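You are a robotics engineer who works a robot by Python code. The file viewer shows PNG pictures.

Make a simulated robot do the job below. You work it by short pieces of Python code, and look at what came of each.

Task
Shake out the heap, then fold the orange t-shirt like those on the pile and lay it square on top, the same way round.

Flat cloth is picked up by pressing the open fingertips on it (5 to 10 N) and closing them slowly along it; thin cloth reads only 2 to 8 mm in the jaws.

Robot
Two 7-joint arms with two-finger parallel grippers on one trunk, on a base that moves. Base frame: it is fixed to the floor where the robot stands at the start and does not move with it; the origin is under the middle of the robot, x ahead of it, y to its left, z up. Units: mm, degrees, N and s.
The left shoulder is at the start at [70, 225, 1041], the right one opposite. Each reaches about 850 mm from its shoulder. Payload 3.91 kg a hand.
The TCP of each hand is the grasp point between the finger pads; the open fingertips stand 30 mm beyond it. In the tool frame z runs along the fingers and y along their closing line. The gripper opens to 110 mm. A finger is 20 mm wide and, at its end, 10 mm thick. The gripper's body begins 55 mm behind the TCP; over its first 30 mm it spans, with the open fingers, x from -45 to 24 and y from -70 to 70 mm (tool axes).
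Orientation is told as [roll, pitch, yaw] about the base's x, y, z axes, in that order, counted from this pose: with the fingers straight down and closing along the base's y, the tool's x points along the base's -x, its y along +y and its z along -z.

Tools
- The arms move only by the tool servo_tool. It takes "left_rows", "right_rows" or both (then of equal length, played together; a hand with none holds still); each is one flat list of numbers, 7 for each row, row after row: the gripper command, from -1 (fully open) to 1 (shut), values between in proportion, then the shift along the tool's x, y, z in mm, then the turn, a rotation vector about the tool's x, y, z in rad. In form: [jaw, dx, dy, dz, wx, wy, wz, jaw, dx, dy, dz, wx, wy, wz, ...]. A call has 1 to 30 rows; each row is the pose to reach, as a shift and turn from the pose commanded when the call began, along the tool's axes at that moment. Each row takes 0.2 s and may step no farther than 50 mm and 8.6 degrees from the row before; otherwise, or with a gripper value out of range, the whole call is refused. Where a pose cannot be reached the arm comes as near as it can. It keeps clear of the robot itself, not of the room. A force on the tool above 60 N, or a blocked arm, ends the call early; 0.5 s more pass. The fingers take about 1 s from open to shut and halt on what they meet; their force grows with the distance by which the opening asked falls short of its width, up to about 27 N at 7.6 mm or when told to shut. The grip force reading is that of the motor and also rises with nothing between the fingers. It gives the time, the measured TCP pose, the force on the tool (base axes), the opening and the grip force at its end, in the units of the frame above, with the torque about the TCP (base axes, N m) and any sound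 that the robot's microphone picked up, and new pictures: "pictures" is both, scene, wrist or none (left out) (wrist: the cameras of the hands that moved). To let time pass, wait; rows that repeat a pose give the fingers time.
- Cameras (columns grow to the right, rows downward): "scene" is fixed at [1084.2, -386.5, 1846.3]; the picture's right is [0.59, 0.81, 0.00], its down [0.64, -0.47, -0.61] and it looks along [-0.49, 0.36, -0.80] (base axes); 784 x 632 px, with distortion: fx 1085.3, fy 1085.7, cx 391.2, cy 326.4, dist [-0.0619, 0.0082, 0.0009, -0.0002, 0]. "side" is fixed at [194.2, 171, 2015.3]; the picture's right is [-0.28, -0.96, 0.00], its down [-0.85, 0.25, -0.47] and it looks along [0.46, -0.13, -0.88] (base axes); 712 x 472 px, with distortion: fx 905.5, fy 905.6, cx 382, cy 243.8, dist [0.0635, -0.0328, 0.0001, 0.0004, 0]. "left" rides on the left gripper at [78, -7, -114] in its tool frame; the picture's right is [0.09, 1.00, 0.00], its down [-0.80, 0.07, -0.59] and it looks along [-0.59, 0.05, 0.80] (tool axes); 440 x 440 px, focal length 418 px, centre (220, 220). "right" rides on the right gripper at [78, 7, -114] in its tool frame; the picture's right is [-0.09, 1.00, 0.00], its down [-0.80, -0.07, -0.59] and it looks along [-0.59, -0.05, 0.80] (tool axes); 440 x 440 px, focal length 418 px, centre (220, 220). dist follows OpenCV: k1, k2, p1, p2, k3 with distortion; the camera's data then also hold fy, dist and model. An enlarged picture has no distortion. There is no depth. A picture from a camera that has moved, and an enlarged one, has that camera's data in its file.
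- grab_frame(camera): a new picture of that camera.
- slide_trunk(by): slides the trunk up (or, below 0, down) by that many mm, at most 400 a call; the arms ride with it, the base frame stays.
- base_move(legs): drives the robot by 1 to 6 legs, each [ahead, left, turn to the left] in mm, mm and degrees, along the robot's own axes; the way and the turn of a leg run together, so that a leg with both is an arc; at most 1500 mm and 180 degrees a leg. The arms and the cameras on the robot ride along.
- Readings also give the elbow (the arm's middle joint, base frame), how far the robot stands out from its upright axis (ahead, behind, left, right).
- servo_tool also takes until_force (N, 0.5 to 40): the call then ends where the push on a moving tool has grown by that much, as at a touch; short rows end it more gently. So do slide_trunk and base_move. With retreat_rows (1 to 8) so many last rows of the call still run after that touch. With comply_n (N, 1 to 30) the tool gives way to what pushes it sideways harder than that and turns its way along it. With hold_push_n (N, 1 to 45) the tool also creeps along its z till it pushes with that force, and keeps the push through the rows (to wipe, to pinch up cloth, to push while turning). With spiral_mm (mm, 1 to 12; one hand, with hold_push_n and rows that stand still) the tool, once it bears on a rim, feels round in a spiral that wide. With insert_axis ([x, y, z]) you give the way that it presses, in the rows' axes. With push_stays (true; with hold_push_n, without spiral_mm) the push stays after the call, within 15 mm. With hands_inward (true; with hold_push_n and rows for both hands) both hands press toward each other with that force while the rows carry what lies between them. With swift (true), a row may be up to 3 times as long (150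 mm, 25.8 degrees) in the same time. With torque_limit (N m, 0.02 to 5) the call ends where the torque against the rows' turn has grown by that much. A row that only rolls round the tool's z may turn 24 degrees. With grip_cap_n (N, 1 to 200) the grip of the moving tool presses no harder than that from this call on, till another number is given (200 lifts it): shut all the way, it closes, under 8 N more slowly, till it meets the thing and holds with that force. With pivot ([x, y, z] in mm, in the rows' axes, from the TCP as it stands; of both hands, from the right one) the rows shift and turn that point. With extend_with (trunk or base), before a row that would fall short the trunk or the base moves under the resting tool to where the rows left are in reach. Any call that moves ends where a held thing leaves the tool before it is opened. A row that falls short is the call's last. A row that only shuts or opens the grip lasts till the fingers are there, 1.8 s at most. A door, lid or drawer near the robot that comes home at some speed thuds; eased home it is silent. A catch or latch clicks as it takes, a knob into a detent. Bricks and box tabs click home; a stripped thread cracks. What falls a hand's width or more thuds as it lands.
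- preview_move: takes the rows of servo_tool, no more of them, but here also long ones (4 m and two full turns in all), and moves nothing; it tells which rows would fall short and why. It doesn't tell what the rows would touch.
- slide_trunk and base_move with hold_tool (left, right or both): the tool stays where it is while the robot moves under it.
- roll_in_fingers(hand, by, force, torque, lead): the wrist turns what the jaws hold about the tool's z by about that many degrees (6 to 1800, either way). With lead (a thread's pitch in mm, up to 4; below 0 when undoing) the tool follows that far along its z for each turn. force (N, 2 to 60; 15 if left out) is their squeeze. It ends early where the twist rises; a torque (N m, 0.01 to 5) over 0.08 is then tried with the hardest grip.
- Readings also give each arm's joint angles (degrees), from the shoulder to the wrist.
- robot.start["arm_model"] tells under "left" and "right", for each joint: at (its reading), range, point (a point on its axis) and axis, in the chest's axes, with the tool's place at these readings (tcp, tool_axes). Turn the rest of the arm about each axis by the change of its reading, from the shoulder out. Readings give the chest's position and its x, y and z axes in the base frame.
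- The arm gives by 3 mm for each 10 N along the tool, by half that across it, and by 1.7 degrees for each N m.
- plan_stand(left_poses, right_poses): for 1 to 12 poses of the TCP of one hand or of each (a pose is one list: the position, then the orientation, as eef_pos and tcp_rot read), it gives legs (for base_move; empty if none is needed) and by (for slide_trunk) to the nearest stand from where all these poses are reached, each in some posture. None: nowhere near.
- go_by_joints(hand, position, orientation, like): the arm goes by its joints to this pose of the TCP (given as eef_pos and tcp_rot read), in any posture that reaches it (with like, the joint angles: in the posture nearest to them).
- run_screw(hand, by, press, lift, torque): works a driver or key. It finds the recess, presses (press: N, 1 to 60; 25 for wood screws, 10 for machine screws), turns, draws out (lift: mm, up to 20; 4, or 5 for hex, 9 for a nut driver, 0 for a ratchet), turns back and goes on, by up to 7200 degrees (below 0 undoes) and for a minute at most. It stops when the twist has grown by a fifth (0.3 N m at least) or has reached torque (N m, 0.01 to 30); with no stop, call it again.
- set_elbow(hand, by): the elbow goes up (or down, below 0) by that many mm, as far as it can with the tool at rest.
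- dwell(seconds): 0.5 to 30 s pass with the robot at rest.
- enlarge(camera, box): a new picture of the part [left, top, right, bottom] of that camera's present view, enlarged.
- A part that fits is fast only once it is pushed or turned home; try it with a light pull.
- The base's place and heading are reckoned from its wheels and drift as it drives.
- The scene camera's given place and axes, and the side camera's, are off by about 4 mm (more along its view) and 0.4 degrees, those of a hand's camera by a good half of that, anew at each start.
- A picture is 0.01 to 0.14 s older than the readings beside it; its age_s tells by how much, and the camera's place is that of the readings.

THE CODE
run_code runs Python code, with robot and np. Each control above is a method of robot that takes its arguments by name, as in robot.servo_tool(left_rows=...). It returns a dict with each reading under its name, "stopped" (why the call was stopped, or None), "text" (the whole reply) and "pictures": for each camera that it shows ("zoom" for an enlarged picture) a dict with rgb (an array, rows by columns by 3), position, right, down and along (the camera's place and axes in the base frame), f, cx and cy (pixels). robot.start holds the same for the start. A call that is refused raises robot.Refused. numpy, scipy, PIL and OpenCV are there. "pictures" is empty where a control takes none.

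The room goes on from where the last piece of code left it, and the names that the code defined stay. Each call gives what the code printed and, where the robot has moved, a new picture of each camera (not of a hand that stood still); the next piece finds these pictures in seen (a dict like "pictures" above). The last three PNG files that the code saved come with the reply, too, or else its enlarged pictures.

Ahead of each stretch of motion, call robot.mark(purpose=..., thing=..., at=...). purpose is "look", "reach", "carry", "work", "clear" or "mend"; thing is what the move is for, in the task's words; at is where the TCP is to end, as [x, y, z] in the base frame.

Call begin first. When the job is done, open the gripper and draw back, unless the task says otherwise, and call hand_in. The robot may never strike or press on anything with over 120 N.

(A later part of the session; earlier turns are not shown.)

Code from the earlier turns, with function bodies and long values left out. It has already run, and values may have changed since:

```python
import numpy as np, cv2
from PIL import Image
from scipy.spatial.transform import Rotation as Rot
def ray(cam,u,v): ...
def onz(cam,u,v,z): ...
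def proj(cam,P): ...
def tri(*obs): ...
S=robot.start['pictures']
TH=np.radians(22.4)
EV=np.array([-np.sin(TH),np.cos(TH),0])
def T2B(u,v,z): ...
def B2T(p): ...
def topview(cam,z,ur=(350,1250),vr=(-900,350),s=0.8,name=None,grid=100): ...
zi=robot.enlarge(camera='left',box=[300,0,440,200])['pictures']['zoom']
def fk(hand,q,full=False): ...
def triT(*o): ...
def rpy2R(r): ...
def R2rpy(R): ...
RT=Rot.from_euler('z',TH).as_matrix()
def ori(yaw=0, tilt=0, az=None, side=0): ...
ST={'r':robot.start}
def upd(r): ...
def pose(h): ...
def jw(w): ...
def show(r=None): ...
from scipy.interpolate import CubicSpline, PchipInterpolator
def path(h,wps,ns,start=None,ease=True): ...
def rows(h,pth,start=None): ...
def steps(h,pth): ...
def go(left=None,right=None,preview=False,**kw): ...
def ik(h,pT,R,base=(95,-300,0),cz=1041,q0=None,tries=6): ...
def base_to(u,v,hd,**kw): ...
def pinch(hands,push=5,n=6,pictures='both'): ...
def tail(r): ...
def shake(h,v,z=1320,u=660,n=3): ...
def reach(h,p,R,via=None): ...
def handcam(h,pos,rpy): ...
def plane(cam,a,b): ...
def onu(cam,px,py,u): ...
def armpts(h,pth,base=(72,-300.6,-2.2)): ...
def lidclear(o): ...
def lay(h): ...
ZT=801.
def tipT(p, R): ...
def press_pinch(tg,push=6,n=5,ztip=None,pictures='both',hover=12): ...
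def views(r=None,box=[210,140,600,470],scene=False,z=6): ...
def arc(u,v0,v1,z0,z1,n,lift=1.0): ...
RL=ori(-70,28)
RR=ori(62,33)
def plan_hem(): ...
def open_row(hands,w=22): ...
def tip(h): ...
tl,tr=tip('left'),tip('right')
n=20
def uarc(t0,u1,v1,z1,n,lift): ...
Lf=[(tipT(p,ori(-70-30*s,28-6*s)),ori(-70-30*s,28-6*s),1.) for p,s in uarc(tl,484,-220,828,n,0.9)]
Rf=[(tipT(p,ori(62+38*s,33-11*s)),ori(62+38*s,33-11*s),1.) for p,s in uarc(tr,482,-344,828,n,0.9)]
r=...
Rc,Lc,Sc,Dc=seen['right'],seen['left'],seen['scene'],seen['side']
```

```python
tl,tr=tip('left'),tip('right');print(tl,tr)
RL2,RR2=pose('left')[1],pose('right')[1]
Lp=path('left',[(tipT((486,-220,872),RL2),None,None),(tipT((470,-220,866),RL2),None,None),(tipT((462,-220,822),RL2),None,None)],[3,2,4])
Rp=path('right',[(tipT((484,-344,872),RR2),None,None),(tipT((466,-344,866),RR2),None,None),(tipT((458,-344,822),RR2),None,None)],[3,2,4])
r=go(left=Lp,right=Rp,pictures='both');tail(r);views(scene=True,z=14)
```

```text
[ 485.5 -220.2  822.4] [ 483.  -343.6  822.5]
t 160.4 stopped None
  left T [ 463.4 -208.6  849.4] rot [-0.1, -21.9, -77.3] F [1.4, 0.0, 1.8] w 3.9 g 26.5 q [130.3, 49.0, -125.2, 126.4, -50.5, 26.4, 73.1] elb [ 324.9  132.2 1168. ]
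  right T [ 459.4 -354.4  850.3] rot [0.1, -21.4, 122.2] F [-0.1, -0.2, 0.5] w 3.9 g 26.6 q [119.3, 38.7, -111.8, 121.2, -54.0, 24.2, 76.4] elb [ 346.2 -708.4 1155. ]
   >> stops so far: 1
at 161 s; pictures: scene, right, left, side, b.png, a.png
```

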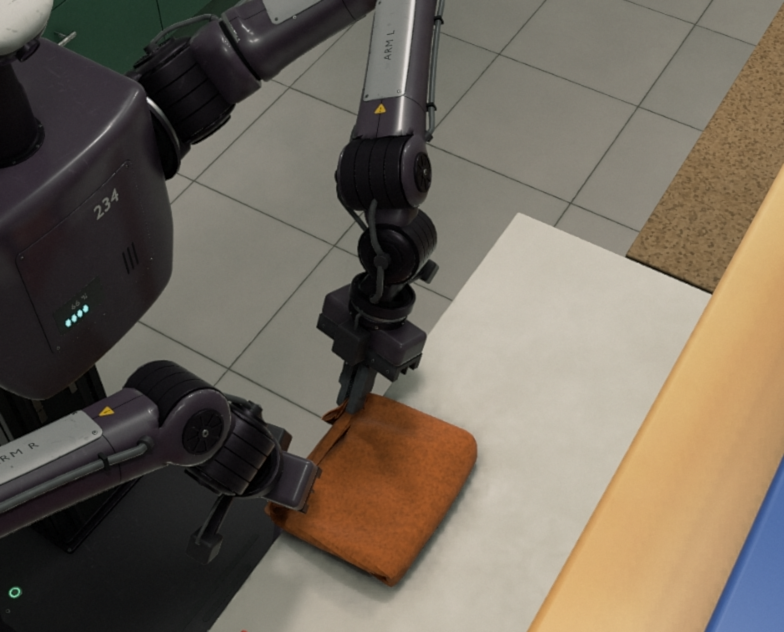

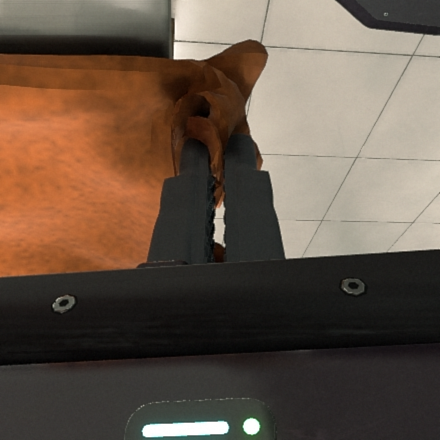

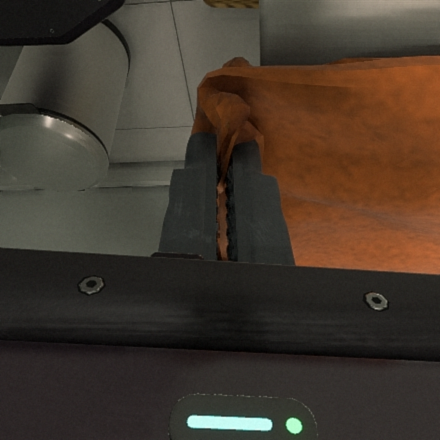

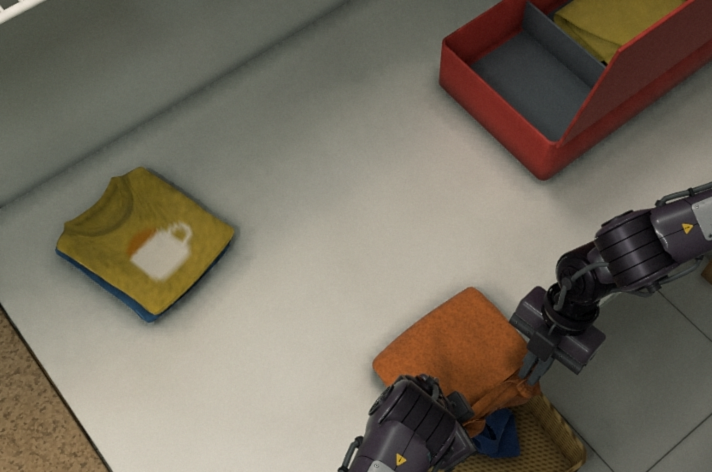

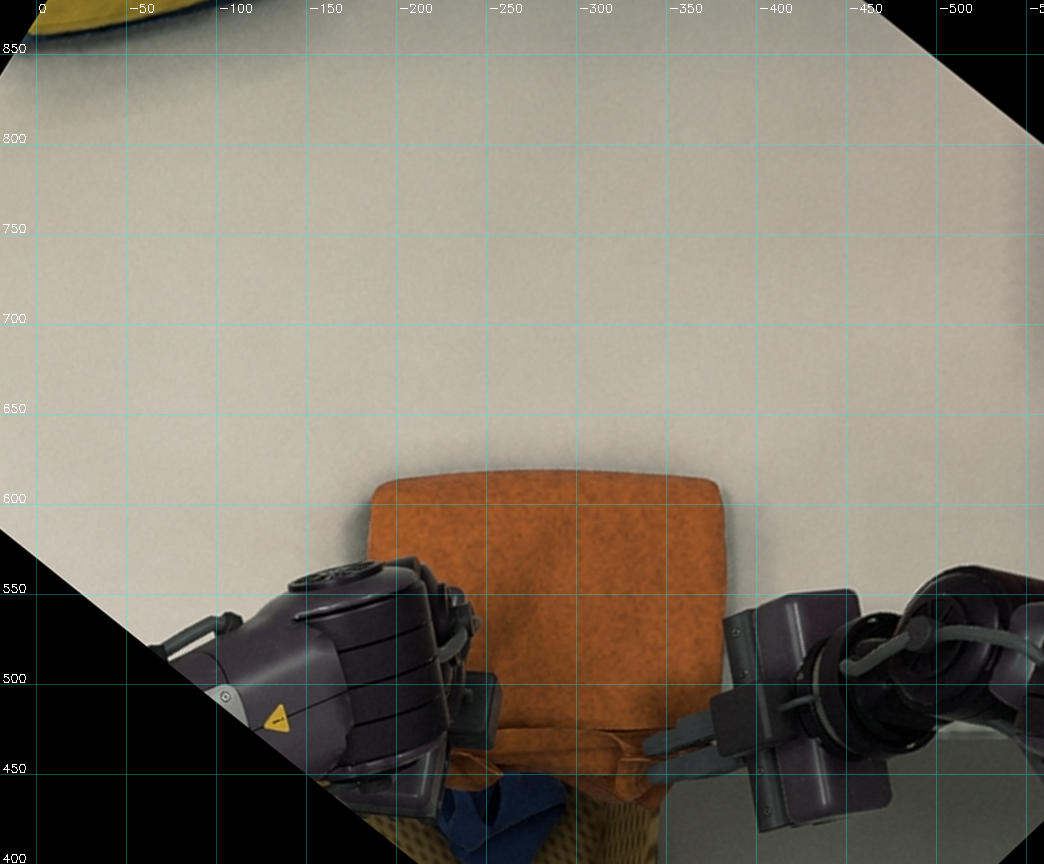

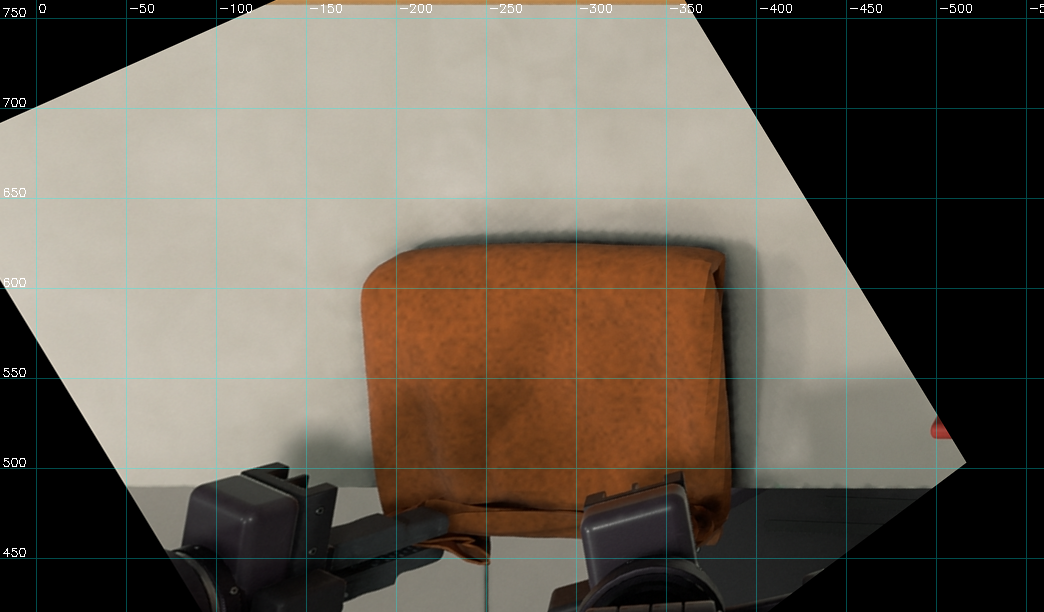

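```python
r=open_row(['left','right'],26)
PL=ori(-90,35);PR=ori(90,8)
robot.mark(purpose='reach',thing='folded orange t-shirt',at=list(map(float,T2B(614,-283,885))))
tl,tr=tip('left'),tip('right')
Lp=path('left',[(tipT((460,-214,858),RL2),None,jw(32)),(tipT((540,-214,880),ori(-95,29)),ori(-95,29),jw(40)),(tipT((614,-216,862),PL),PL,jw(40))],[3,4,4])
Rp=path('right',[(tipT((456,-348,858),RR2),None,jw(32)),(tipT((540,-346,880),ori(95,14)),ori(95,14),jw(40)),(tipT((614,-345,862),PR),PR,jw(40))],[3,4,4])
r=go(left=Lp,right=Rp,preview=True)
if 'every row' in r['text']:
    r=go(left=Lp,right=Rp,pictures='both');tail(r);views(scene=True,z=14)
    a=topview(r['pictures']['left'],ZT+16,ur=(530,680),vr=(-400,-160),s=4,grid=20);b=topview(r['pictures']['right'],ZT+16,ur=(530,680),vr=(-400,-160),s=4,grid=20)
    Image.fromarray(np.vstack([a,b])).save('c.png')
```

```text
t 161.7 stopped None
  left T [ 463.7 -209.   850. ] rot [-0.2, -22.0, -77.3] F [2.0, 0.3, 0.8] w 25.7 g 0.1 q [130.3, 49.0, -125.1, 126.3, -50.5, 26.6, 73.1] elb [ 325.8  131.8 1168. ]
  right T [ 459.8 -354.9  849.8] rot [0.2, -21.5, 122.1] F [-0.3, -1.4, 0.8] w 25.7 g 0.1 q [119.2, 38.8, -111.9, 121.2, -54.0, 24.3, 76.3] elb [ 345.8 -709.3 1155. ]
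[('left', (np.float64(26.5), np.float64(2.1))), ('right', (np.float64(27.8), np.float64(2.2)))]
every row is in reach
t 165.3 stopped None
  left T [ 612.6 -199.5  886.8] rot [0.3, -34.6, -68.0] F [2.5, 0.1, -1.0] w 39.8 g 0.0 q [122.1, 44.7, -123.0, 97.0, -43.7, 39.1, 67.4] elb [ 354.   113.7 1152. ]
  right T [ 613.9 -349.1  892. ] rot [0.0, -7.8, 112.3] F [0.4, -0.2, -0.8] w 39.8 g 0.1 q [123.2, 12.2, -119.5, 80.9, -65.1, 38.2, 68.5] elb [ 385.9 -583.1 1195. ]
   >> stops so far: 1
at 165 s; pictures: scene, right, left, side, b.png, a.png, c.png
```

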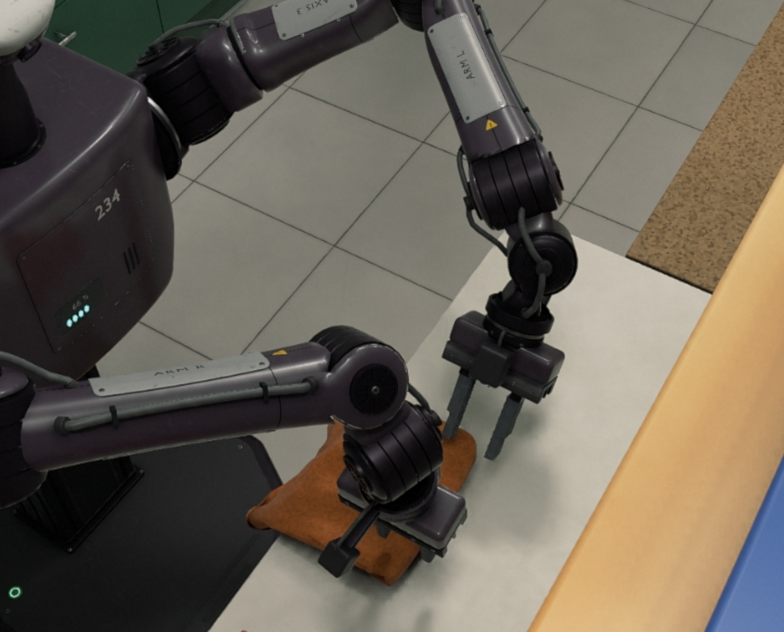

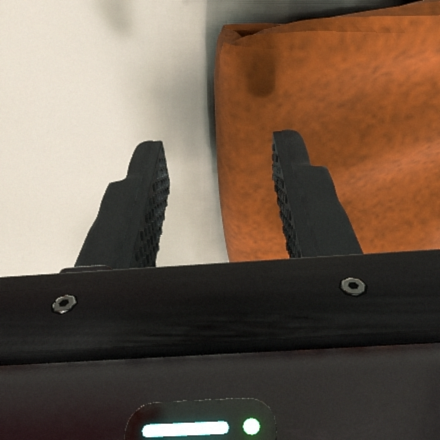

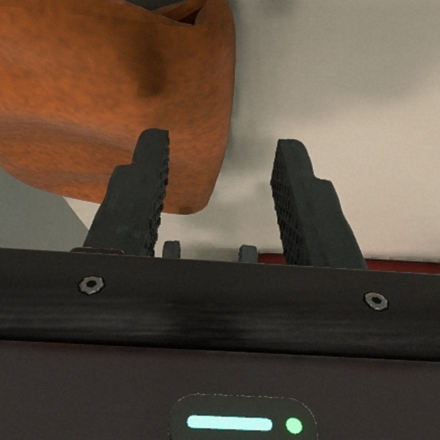

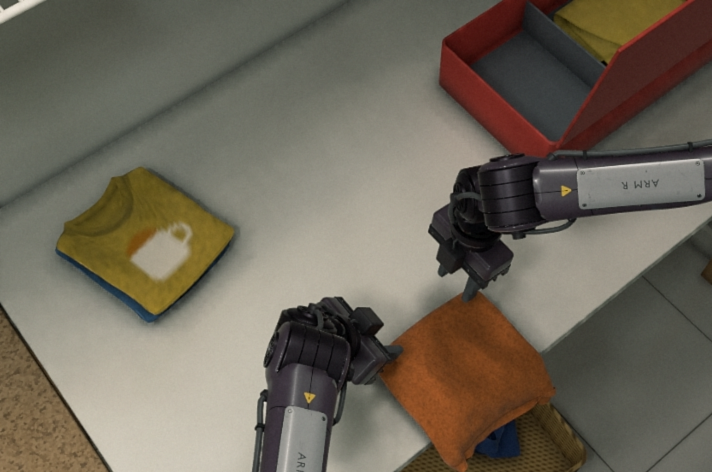

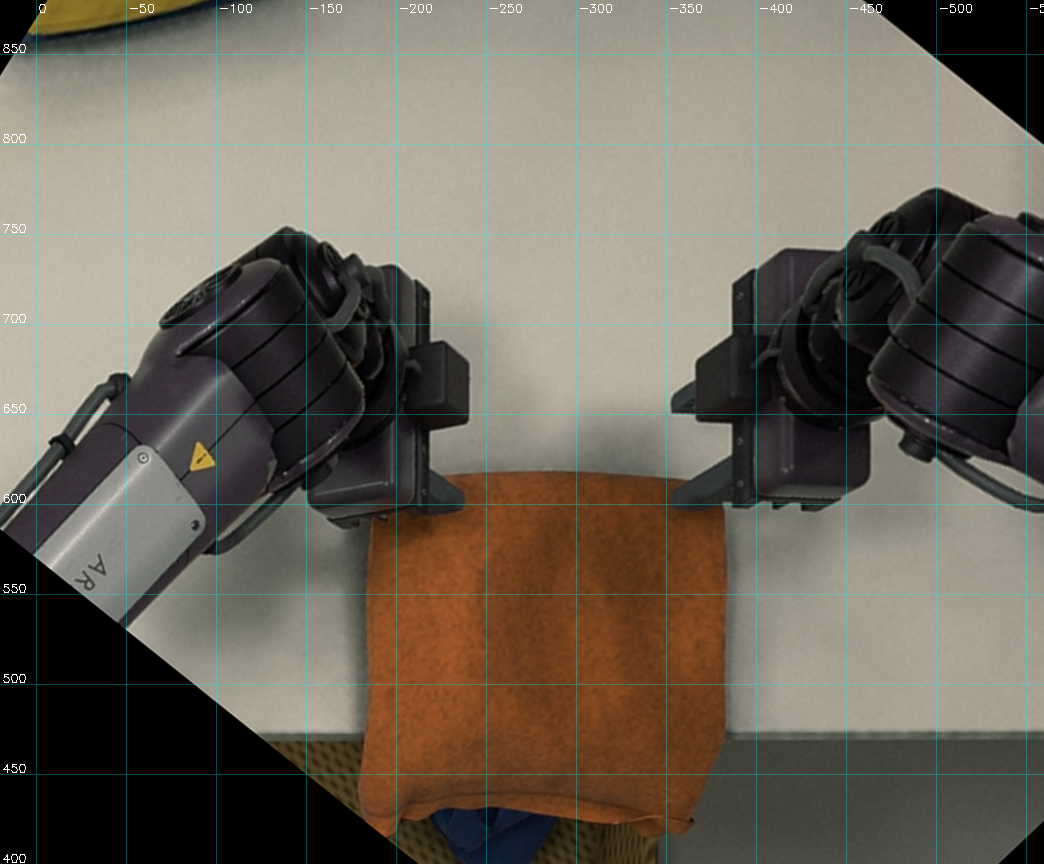

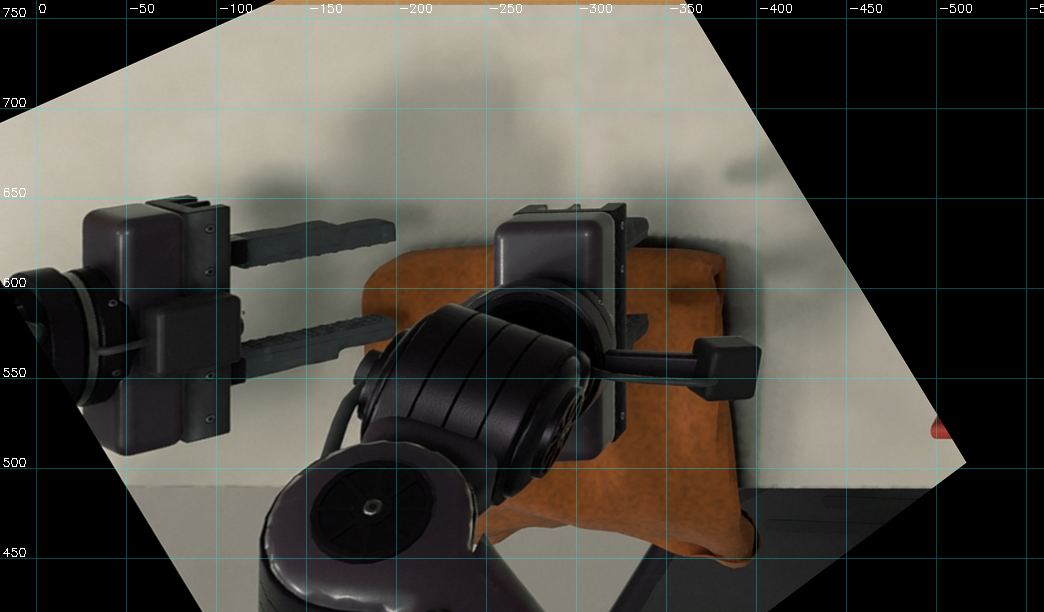

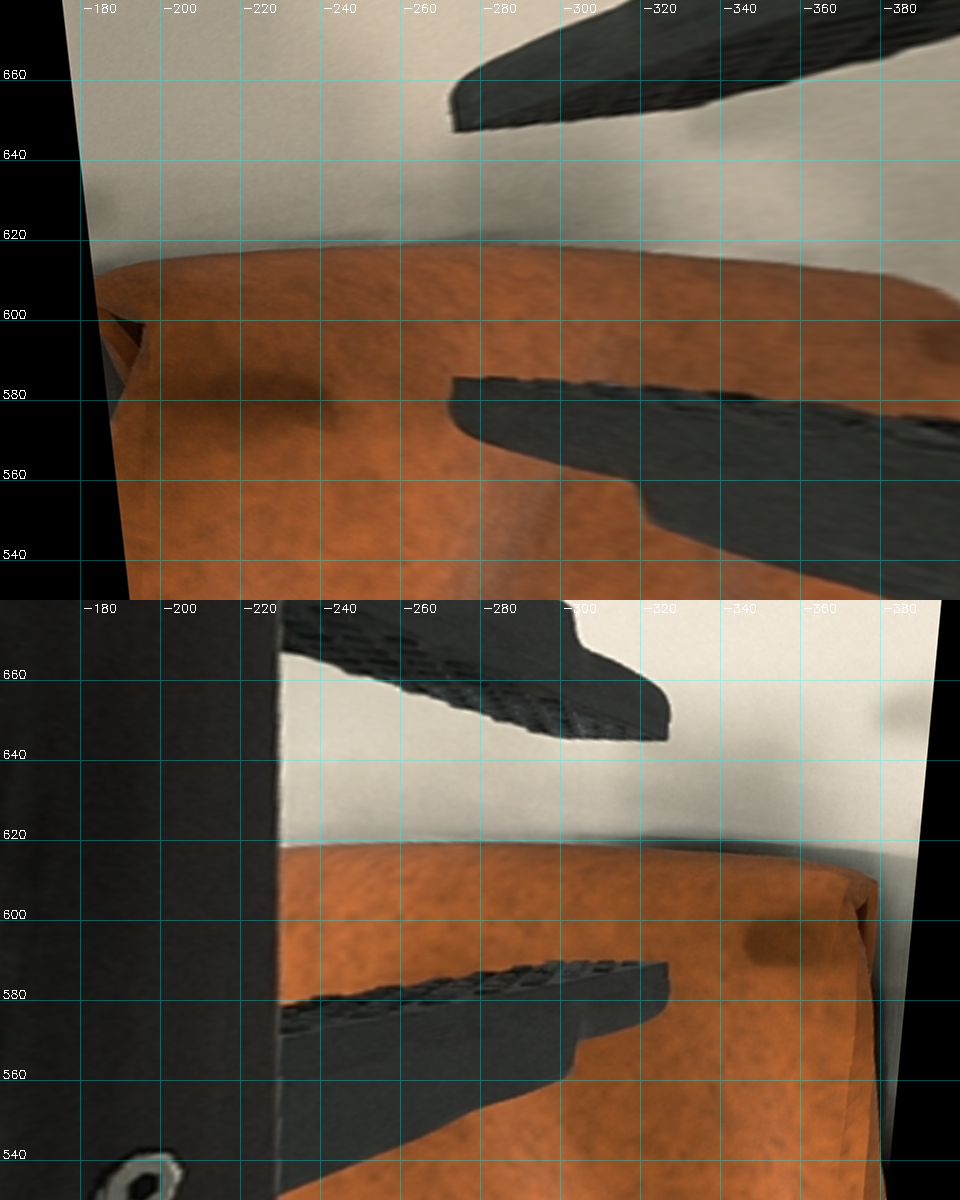

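```python
robot.mark(purpose='reach',thing='folded orange t-shirt',at=list(map(float,T2B(613,-284,834))))
r=press_pinch({'left':((613,-224),PL),'right':((612,-346),PR)},ztip=804,push=7,hover=20)
```

```text
t 166.7 stopped None
  left T [ 613.2 -207.4  838. ] rot [-0.4, -35.2, -67.1] F [1.2, -0.4, 8.5] w 39.8 g 0.2 q [116.3, 43.4, -124.7, 96.3, -38.4, 35.3, 67.5] elb [ 368.3  108.9 1132. ]
  right T [ 611.3 -350.1  839. ] rot [0.0, -8.2, 112.4] F [1.0, -1.1, 7.2] w 39.8 g 0.2 q [118.0, 13.1, -121.3, 83.0, -60.1, 32.8, 70.5] elb [ 398.9 -588.4 1171. ]
   >> stops so far: 1
t 174.1 stopped None
  left T [ 613.7 -207.9  837. ] rot [0.2, -35.5, -67.6] F [0.8, -0.1, 9.4] w 7.8 g 5.3 q [116.0, 43.6, -124.4, 96.4, -38.2, 34.9, 67.2] elb [ 367.4  109.3 1131. ]
  right T [ 611.6 -349.7  839. ] rot [-0.2, -8.4, 112.4] F [-1.9, 0.0, 7.2] w 8.2 g 7.8 q [117.9, 13.3, -121.0, 83.1, -60.2, 32.5, 70.5] elb [ 398.5 -589.3 1170. ]
   >> stops so far: 1
at 174 s; pictures: scene, right, left, side
```

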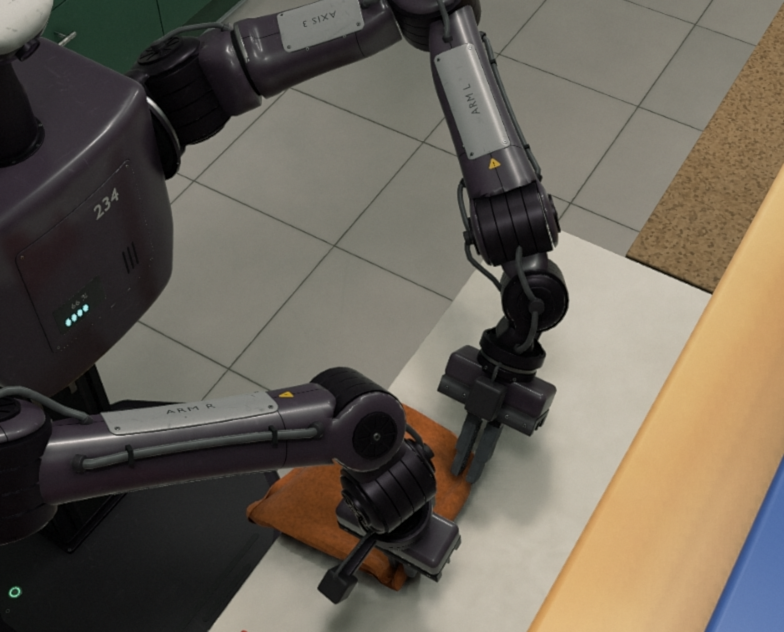

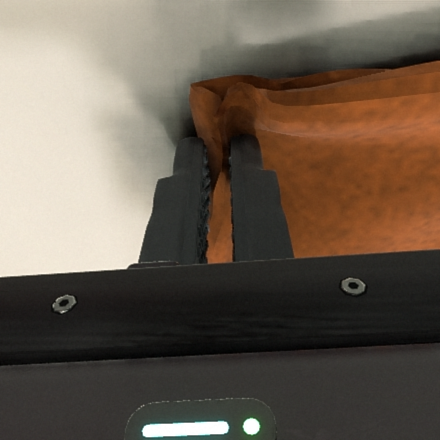

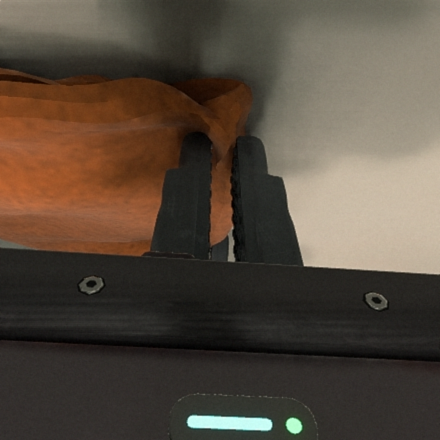

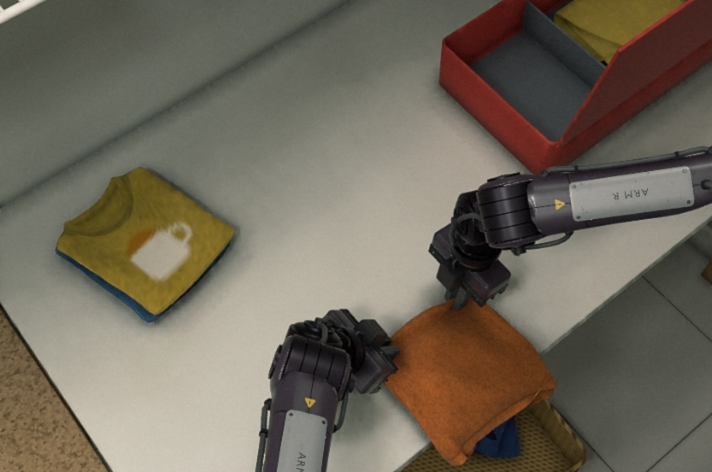

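```python
tl,tr=tip('left'),tip('right');print(tl,tr)
GL,GR=RT.T@pose('left')[1],RT.T@pose('right')[1]; HW=(tl[1]-tr[1])/2; DL=tl-(tl+tr)/2
def packet(c,psi,phi):
    M=Rot.from_euler('z',psi,degrees=True).as_matrix()@Rot.from_euler('y',-phi,degrees=True).as_matrix()
    RLx,RRx=RT@M@GL,RT@M@GR; d=M@DL
    return (tipT(np.array(c)+d,RLx),RLx),(tipT(np.array(c)-d,RRx),RRx)
PSI=15.;AX=np.array([np.cos(np.radians(PSI)),np.sin(np.radians(PSI)),0]);N0=np.array([870,-73,0.])
def pp(a,z,w=0): return N0+a*AX+w*np.array([-AX[1],AX[0],0])+np.array([0,0,z])
ql=ST['r']['left_joint angles'];qr=ST['r']['right_joint angles']
for base in [(190,195,-8),(170,160,-6),(150,130,-4),(120,70,0)]:
    print(base)
    for a,z,phi in [(190,1040,80),(170,1020,80),(90,930,70),(15,858,55)]:
        (pl,Rl),(pr,Rr)=packet(pp(a,z),PSI,phi)
        el,q1=ik('left',pl,Rl,base=base,q0=[110,20,-120,60,-50,0,70],tries=1);er,q2=ik('right',pr,Rr,base=base,q0=[110,20,-120,60,-50,0,70],tries=1)
        print('  ',a,el,q1.round(0),er,q2.round(0))
c100=handcam('right',T2B(467.,-354.3,837.7),[-0.9,-4.9,120.4])
print('basket near-left',B2T(onz(c100,233,117,237)),B2T(onz(c100,256,20,237)))
c100l=handcam('left',T2B(467.9,-180.4,837.9),[0.1,-5.3,-69.4]);print('basket near-right',B2T(onz(c100l,171,132,237)),B2T(onz(c100l,177,0,237)))
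```

```text
[ 613.8 -225.4  812.6] [ 611.7 -345.4  809.3]
(190, 195, -8)
   190 0.0 [ 110.   -1. -124.   47.  -16.  -20.   51.] 0.0 [  97.   13. -119.   19.    6.   28.   28.]
   170 0.0 [ 108.    2. -120.   54.  -16.  -26.   47.] 0.0 [ 101.   22. -122.   36.    8.   20.   28.]
   90 0.0 [ 108.    4. -120.   71.  -24.  -34.   61.] 0.0 [ 106.   38. -127.   65.    3.   12.   23.]
   15 0.0 [ 104.    5. -114.   79.  -34.  -34.   72.] 0.0 [ 111.   46. -130.   78.  -11.   13.   20.]
(170, 160, -6)
   190 0.0 [ 108.   -1. -125.   42.  -13.  -15.   49.] 2.0 [  94.    6. -112.    7.    0.   31.   22.]
   170 0.0 [ 106.    3. -119.   50.  -13.  -22.   43.] 0.0 [ 100.   19. -123.   32.    8.   19.   30.]
   90 0.0 [ 109.    5. -124.   69.  -19.  -30.   60.] 0.0 [ 106.   36. -127.   64.    2.    9.   25.]
   15 0.0 [ 104.    7. -116.   78.  -29.  -31.   69.] 0.0 [ 110.   44. -130.   77.  -12.   10.   23.]
(150, 130, -4)
   190 0.1 [ 104.   -4. -126.   33.  -10.   -9.   47.] 9.6 [  94.    5. -114.    7.   -0.   27.   23.]
   170 0.0 [ 106.   -0. -125.   43.  -10.  -15.   47.] 0.0 [  98.   14. -123.   25.    7.   20.   32.]
   90 0.0 [ 107.    5. -123.   66.  -15.  -26.   56.] 0.0 [ 106.   33. -128.   61.    2.    8.   27.]
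   15 0.0 [ 104.    8. -118.   76.  -25.  -27.   66.] 0.0 [ 110.   41. -130.   76.  -12.    9.   25.]
(120, 70, 0)
   190 8.1 [  96.  -14. -145.    7.   -2.    8.   62.] 19.7 [  94.    4. -118.    7.   -0.   22.   27.]
   170 0.0 [ 101.   -6. -131.   26.   -4.   -3.   49.] 1.4 [  93.    5. -115.    7.    0.   24.   24.]
   90 0.0 [ 102.    7. -120.   59.  -11.  -19.   46.] 0.0 [ 105.   30. -129.   58.    0.    5.   31.]
   15 0.0 [ 103.   10. -119.   72.  -20.  -20.   59.] 0.0 [ 110.   38. -130.   74.  -13.    5.   30.]
basket near-left [433.  -73.6 237. ] [ 408.7 -243.8  237. ]
basket near-right [ 388.5 -504.   237. ] [ 402.4 -272.6  237. ]
at 174 s; pictures: none, as the robot has not moved
```

```python
def ppath(keys,ns,jaw=1.):
    # keys: (centre, psi, phi), from the present one
    t=np.concatenate([[0],np.cumsum(ns)]);tt=np.arange(1,t[-1]+1)
    K=np.array([list(c)+[a,b] for c,a,b in keys],float)
    from scipy.interpolate import CubicHermiteSpline
    d=PchipInterpolator(t,K).derivative()(t) if len(t)>2 else np.array([(K[1]-K[0])/t[1]]*2)
    d[0]=0.3*(K[1]-K[0])/(t[1]-t[0]);d[-1]=0.2*(K[-1]-K[-2])/(t[-1]-t[-2])
    X=CubicHermiteSpline(t,K,d)(tt);L=[];Rr=[]
    for x in X:
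        (pl,Rl),(pr,R2)=packet(x[:3],x[3],x[4]);L.append((pl,Rl,jaw));Rr.append((pr,R2,jaw))
    return L,Rr
C0=(tl+tr)/2
Lp,Rp=ppath([(C0,0,0),(C0+[0,0,1],0,0),((640,-283,880),0,12),((665,-275,985),0,48),((670,-270,1060),0,80)],[2,4,6,6])
r=go(left=Lp,right=Rp,preview=True)
if 'every row' in r['text']:
    robot.mark(purpose='carry',thing='folded orange t-shirt',at=list(map(float,T2B(640,-270,1065))))
    r=go(left=Lp,right=Rp,pictures='both');tail(r);CUR=((670,-270,1060),0,80)
```

```text
[('left', (np.float64(23.1), np.float64(6.7))), ('right', (np.float64(22.9), np.float64(6.7)))]
every row is in reach
t 178.1 stopped None
  left T [ 645.5 -193.2 1061.2] rot [81.7, -5.8, -102.4] F [2.2, 0.7, -1.4] w 2.3 g 24.3 q [132.0, 68.7, -123.3, 125.5, -10.5, -16.2, 24.2] elb [ 260.5  191.2 1116. ]
  right T [ 643.1 -333.6 1058.9] rot [-80.0, -1.0, 120.7] F [-0.2, -0.5, -2.9] w 4.3 g 27.2 q [141.0, 20.6, -119.8, 118.4, -52.0, -42.8, 85.5] elb [ 319.4 -623.8 1258. ]
   >> stops so far: 1
at 178 s; pictures: scene, right, left, side
```

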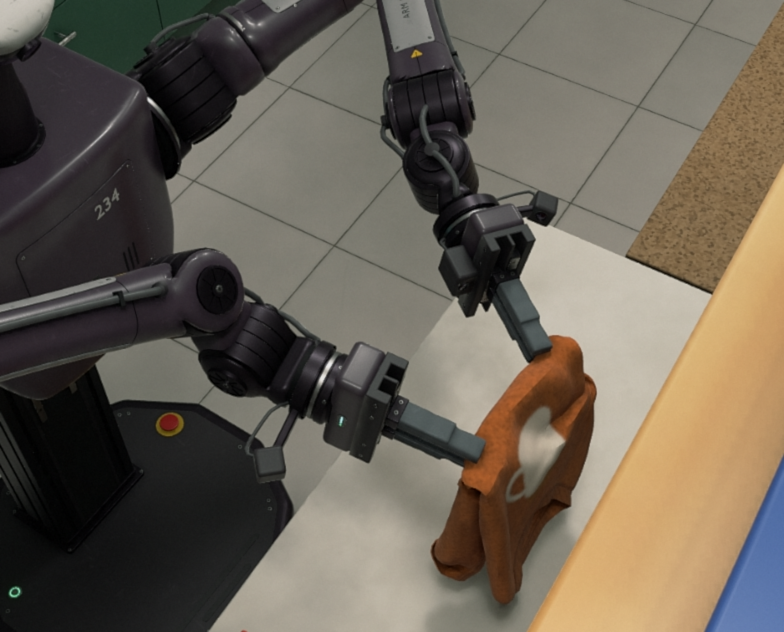

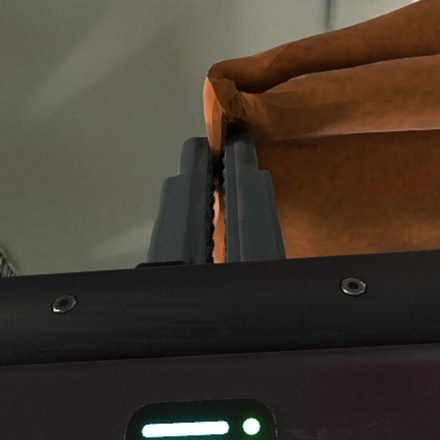

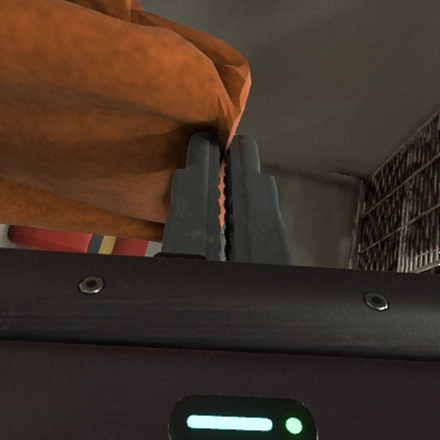

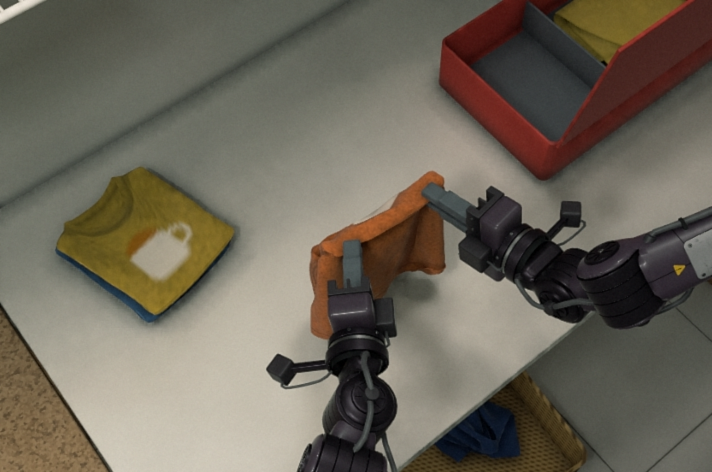

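```python
zs=robot.enlarge(camera='scene',box=[400,320,630,620])['pictures']['zoom']
zd=robot.enlarge(camera='side',box=[280,160,480,350])['pictures']['zoom']
zl=robot.enlarge(camera='left',box=[0,0,300,260])['pictures']['zoom']
print(tip('left'),tip('right'))
```

```text
[ 669.6 -210.5 1056.9] [ 672.3 -329.3 1053.7]
at 180 s; pictures: 218_zoom.png, 219_zoom.png, 220_zoom.png
```

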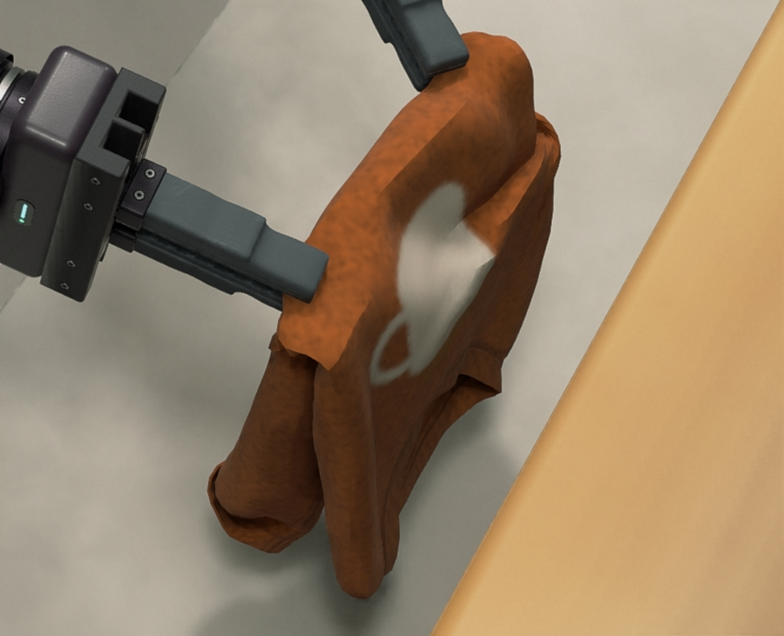

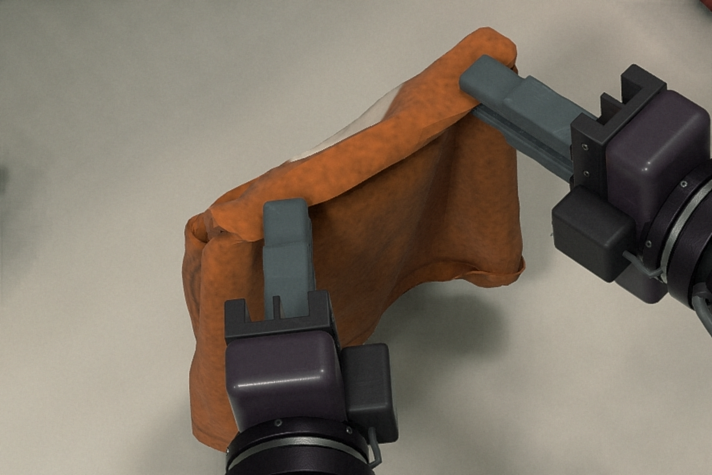

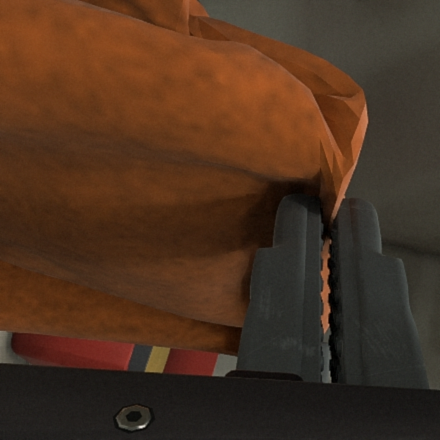

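```python
def onv(cam,px,py,v):
    p,d=ray(cam,px,py); t=(v-p@EV)/(d@EV); return B2T(p+t*d)
print('hem R',triT((zs,210,490),(zd,523,268)),triT((zs,270,550),(zd,470,282)))
print('fold R corner',triT((zs,332,368),(zd,505,35)),'fold L corner',triT((zs,475,33),(zd,215,225)),'left bulge',triT((zs,545,115),(zd,192,220)))
for v in (-340,-355,-370): print('R shoulder',onv(zs,360,597,v))
for v in (-300,-315,-330): print('neck A',onv(zs,388,572,v))
for v in (-205,-220,-235): print('neck B',onv(zs,500,390,v))
for v in (-170,-185): print('L shoulder',onv(zs,508,350,v))
for z in (860,880): print('hem L',B2T(onz(zd,195,435,z)),B2T(onz(zd,225,450,z)))
```

```text
hem R (array([ 642.2, -351. ,  864.2]), [1.2, 1.2]) (array([ 672. , -340.5,  812.3]), [0.5, 0.5])
fold R corner (array([ 691.6, -360.3, 1042.9]), [6.3, 6.3]) fold L corner (array([ 679.5, -182.3, 1055. ]), [6.5, 6.5]) left bulge (array([ 712.4, -182.7, 1016.1]), [0.4, 0.4])
R shoulder [ 721.1 -340.   815.4]
R shoulder [ 725.7 -355.   851.3]
R shoulder [ 730.4 -370.   887.2]
neck A [ 720.3 -300.   765.1]
neck A [ 724.6 -315.   799.5]
neck A [ 728.9 -330.   834. ]
neck B [ 729.7 -205.   813.3]
neck B [ 733.  -220.   840.7]
neck B [ 736.3 -235.   868.1]
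L shoulder [ 720.5 -170.   791.8]
L shoulder [ 723.8 -185.   818.2]
hem L [ 677.2 -145.4  860. ] [ 659.8 -152.9  860. ]
hem L [ 669.7 -141.4  880. ] [ 652.7 -148.8  880. ]
at 180 s; pictures: none, as the robot has not moved
```

```python
print('cabinet corner',triT((zi,396,219),(S['scene'],626,256)))
for base in [(205,185,0),(205,185,3),(205,185,6),(195,165,3),(180,150,3)]:
    print(base)
    for a,z,phi in [(215,1045,85),(200,1040,85),(15,858,55)]:
        (pl,Rl),(pr,Rr)=packet(pp(a,z),PSI,phi)
        el,q1=ik('left',pl,Rl,base=base,q0=[110,20,-120,60,-50,0,70],tries=1);er,q2=ik('right',pr,Rr,base=base,q0=[110,20,-120,60,-50,0,70],tries=1)
        print('  ',a,el,q1.round(0),er,q2.round(0))
```

```text
cabinet corner (array([634.6, 180.1, 782. ]), [0.6, 0.6])
(205, 185, 0)
   215 0.0 [ 103.  -16. -130.   27.  -10.  -13.   50.] 0.0 [ 103.   31. -124.   41.   12.   15.   28.]
   200 0.0 [ 101.  -10. -114.   36.  -10.  -20.   34.] 0.0 [ 105.   35. -125.   49.   12.   12.   27.]
   15 0.0 [ 102.   -3. -111.   75.  -32.  -32.   68.] 0.0 [ 116.   64. -130.   90.  -17.    7.   15.]
(205, 185, 3)
   215 3.0 [ 91. -21. -82.  16.  -5. -13.  -4.] 0.0 [ 106.   37. -126.   47.   12.   13.   27.]
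   200 0.0 [ 102.  -20. -125.   26.  -10.  -14.   46.] 0.0 [ 107.   41. -126.   54.   12.   11.   25.]
   15 0.0 [  98.   -6. -107.   71.  -32.  -32.   63.] 0.0 [ 117.   70. -129.   93.  -20.    6.   12.]
(205, 185, 6)
   215 17.4 [ 91. -21. -85.  20.  -5. -14.  -0.] 0.0 [ 108.   43. -127.   52.   11.   12.   25.]
   200 7.4 [ 91. -21. -85.  22.  -5. -16.  -0.] 0.0 [ 110.   47. -127.   58.   11.   10.   23.]
   15 0.0 [  99.  -11. -109.   67.  -31.  -30.   64.] 0.0 [ 117.   77. -126.   95.  -24.    5.    9.]
(195, 165, 3)
   215 2.2 [ 91. -21. -80.  12.  -5. -10.  -5.] 0.0 [ 105.   34. -126.   44.   12.   12.   28.]
   200 0.0 [ 102.  -17. -125.   27.   -8.  -12.   45.] 0.0 [ 107.   38. -126.   51.   12.   10.   27.]
   15 0.0 [ 100.   -4. -110.   73.  -30.  -31.   64.] 0.0 [ 117.   66. -130.   92.  -19.    5.   15.]
(180, 150, 3)
   215 9.3 [ 90. -21. -69.   9.  -5.  -8. -17.] 0.0 [ 102.   28. -125.   36.   12.   14.   30.]
   200 0.0 [  99.  -21. -134.   17.   -7.   -6.   52.] 0.0 [ 104.   33. -126.   45.   12.   11.   29.]
   15 0.0 [ 103.   -4. -115.   72.  -27.  -27.   67.] 0.0 [ 116.   62. -131.   89.  -17.    5.   18.]
at 180 s; pictures: none, as the robot has not moved
```

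```python
def base_legs(pts):
    x,y,h=ST['r']['robot x, y, heading'];legs=[]
    for u,v,hd in pts:
        tgt=T2B(u,v,0)[:2]; h1=np.degrees(TH)+hd; dth=np.radians(h1-h)
        a=-(np.radians(h)+dth/2); d=tgt-np.array([x,y]); s=np.sinc(dth/2/np.pi)
        legs.append([float((np.cos(a)*d[0]-np.sin(a)*d[1])/s),float((np.sin(a)*d[0]+np.cos(a)*d[1])/s),float(np.degrees(dth))]); x,y,h=tgt[0],tgt[1],h1
    return legs
legs=base_legs([(73,75,-2.2),(205,192,-2.2)]);print(legs)
robot.mark(purpose='carry',thing='folded orange t-shirt',at=list(map(float,T2B(777,228,1060))))
r=upd(robot.base_move(legs=legs));show(r);tail(r)
x,y,h=r['robot x, y, heading'];BASE=(*B2T([x,y,0])[:2],h-np.degrees(TH));print(BASE)
```

```text
[[-13.362250536311436, 375.46688413636485, 0.0], [127.41133130296215, 121.98095201959532, 0.0]]
t 184.2 stopped None
  left T [ 775.2  302.  1060.8] rot [81.6, -5.8, -102.2] F [0.8, 0.7, -0.3] w 2.3 g 24.9 q [131.9, 68.6, -123.3, 125.4, -10.4, -16.2, 24.3] elb [ 389.   686.6 1116. ]
  right T [ 772.6  161.6 1059.4] rot [-80.2, -1.3, 121.0] F [-0.4, -0.6, -1.0] w 4.3 g 27.0 q [141.1, 20.9, -119.8, 118.6, -51.9, -43.0, 85.6] elb [ 450.3 -130.4 1258. ]
   >> stops so far: 1
(np.float64(200.47785639626446), np.float64(194.58612256468538), np.float64(-2.099999999999998))
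at 184 s; pictures: scene, right, left, side
```

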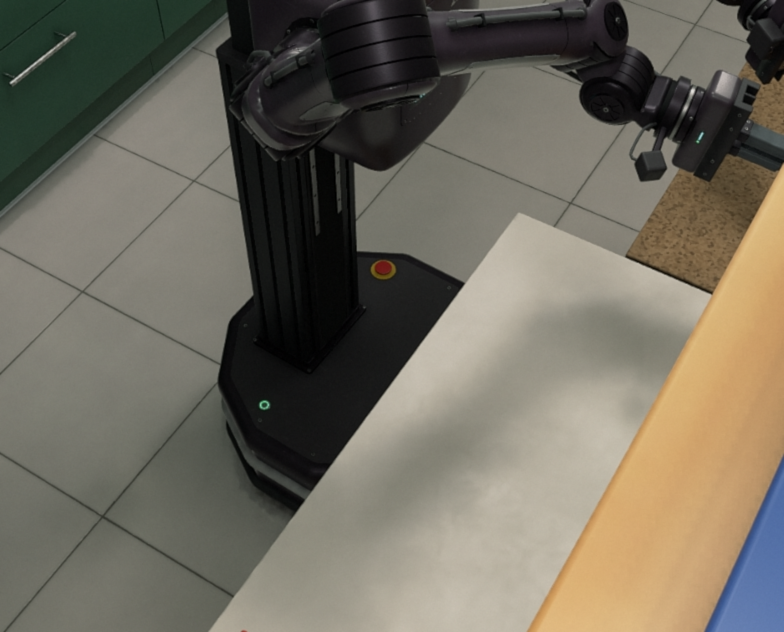

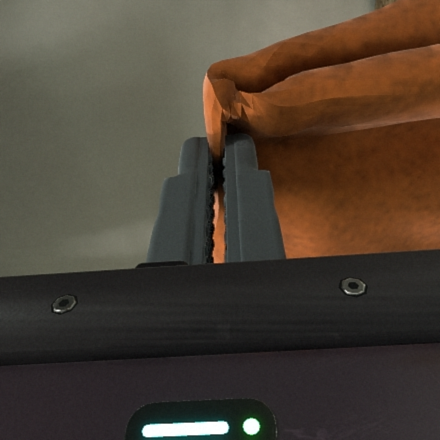

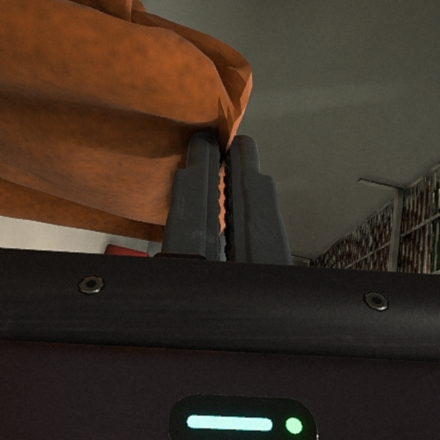

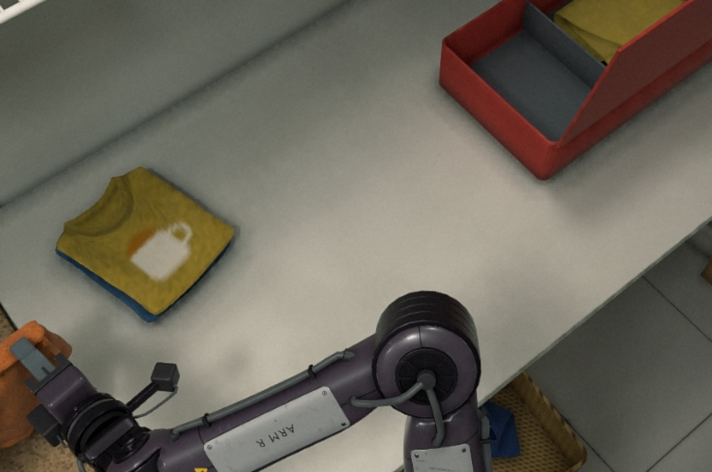

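```python
zd=robot.enlarge(camera='side',box=[0,300,120,400])['pictures']['zoom']
p,R=pose('right')
im=zd['rgb'].copy()
for x in (-10,10):
  for y in (-12,-2):
    q=proj(zd,p+R@np.array([x,y,30]))[0];cv2.circle(im,(int(q[0]),int(q[1])),3,(0,255,0),-1)
Image.fromarray(im).save('a.png')
tl,tr=tip('left'),tip('right');C1=(tl+tr)/2;print(tl,tr)
Lp,Rp=ppath([(C1,0.1,80),((850,130,1098),5,82),(pp(130,1105,15),13,84),(pp(205,1090),15,85)],[4,6,5])
L2,R2=ppath([(pp(205,1090),15,85),(pp(203,1042),15,85),(pp(150,990),15,78),(pp(80,920),15,66),(pp(22,862),15,55)],[3,4,4,4])
go(left=Lp,right=Rp,preview=True);go(left=Lp+L2,right=Rp+R2,preview=True);
```

```text
[ 799.3  284.8 1056.4] [ 801.8  166.1 1054.3]
[('left', (np.float64(42.5), np.float64(1.6))), ('right', (np.float64(44.4), np.float64(1.6)))]
every row is in reach
[('left', (np.float64(42.5), np.float64(3.4))), ('right', (np.float64(44.4), np.float64(3.4)))]
every row is in reach
at 186 s; pictures: scene, side, a.png
```

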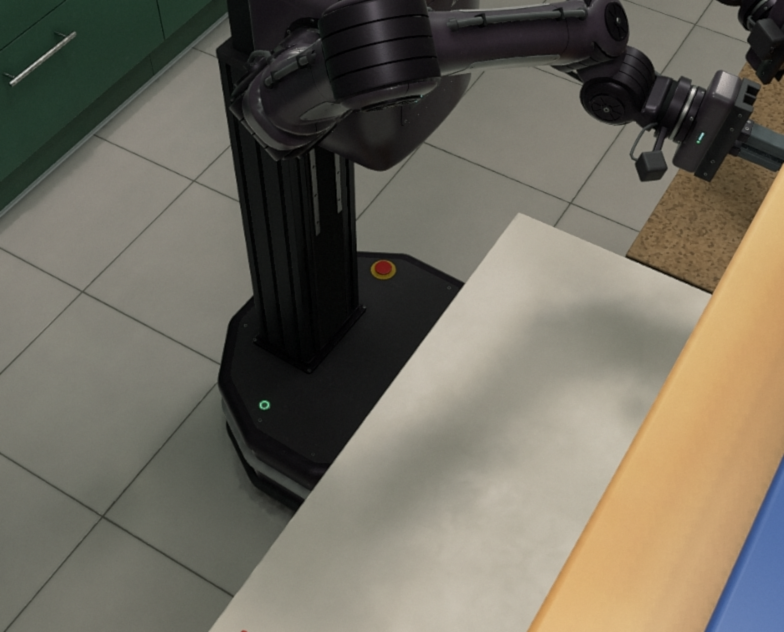

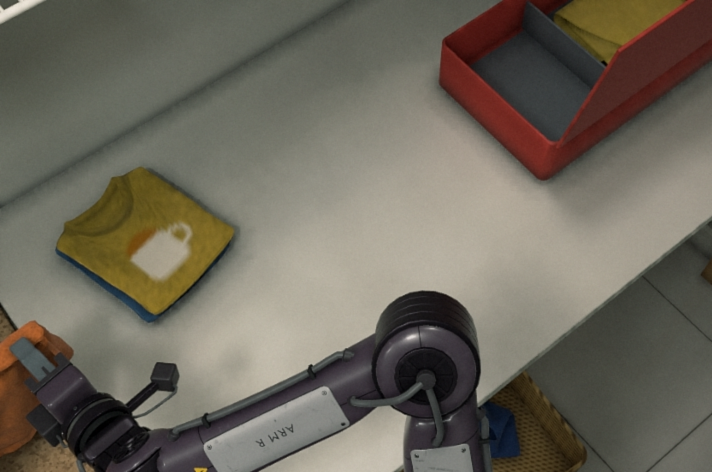

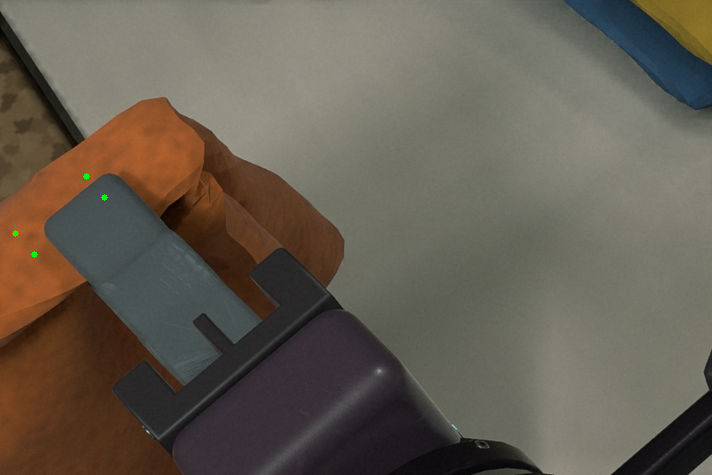

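```python
N0=np.array([873,-69,0.])
Lp,Rp=ppath([(C1,0.1,80),((850,130,1098),5,82),(pp(130,1105,15),13,84),(pp(203,1085),15,85)],[5,7,6])
r=go(left=Lp,right=Rp,preview=True)
if 'every row' in r['text']:
    robot.mark(purpose='carry',thing='folded orange t-shirt onto the pile',at=list(map(float,T2B(*pp(0,875)))))
    r=go(left=Lp,right=Rp,pictures='both');tail(r)
    print(tip('left'),tip('right'))
    zd=robot.enlarge(camera='side',box=[0,80,280,340])['pictures']['zoom']
```

```text
[('left', (np.float64(36.2), np.float64(1.4))), ('right', (np.float64(37.9), np.float64(1.4)))]
every row is in reach
t 190.3 stopped None
  left T [1025.8   49.2 1088.1] rot [86.2, -3.0, -88.2] F [0.6, -0.6, 0.2] w 2.3 g 24.5 q [106.6, -9.1, -113.8, 35.4, -13.7, -17.2, 36.8] elb [ 561.2  340.8 1117. ]
  right T [1059.1  -86.  1087.1] rot [-85.1, -0.7, 135.4] F [0.1, -0.6, -2.7] w 4.3 g 26.8 q [105.8, 31.3, -115.0, 42.9, 2.7, 16.6, 21.3] elb [ 518.6 -182.4 1105. ]
   >> stops so far: 1
[1053.8   38.6 1086.1] [1086.6  -74.3 1084.5]
at 190 s; pictures: scene, right, left, side, 229_zoom.png
```

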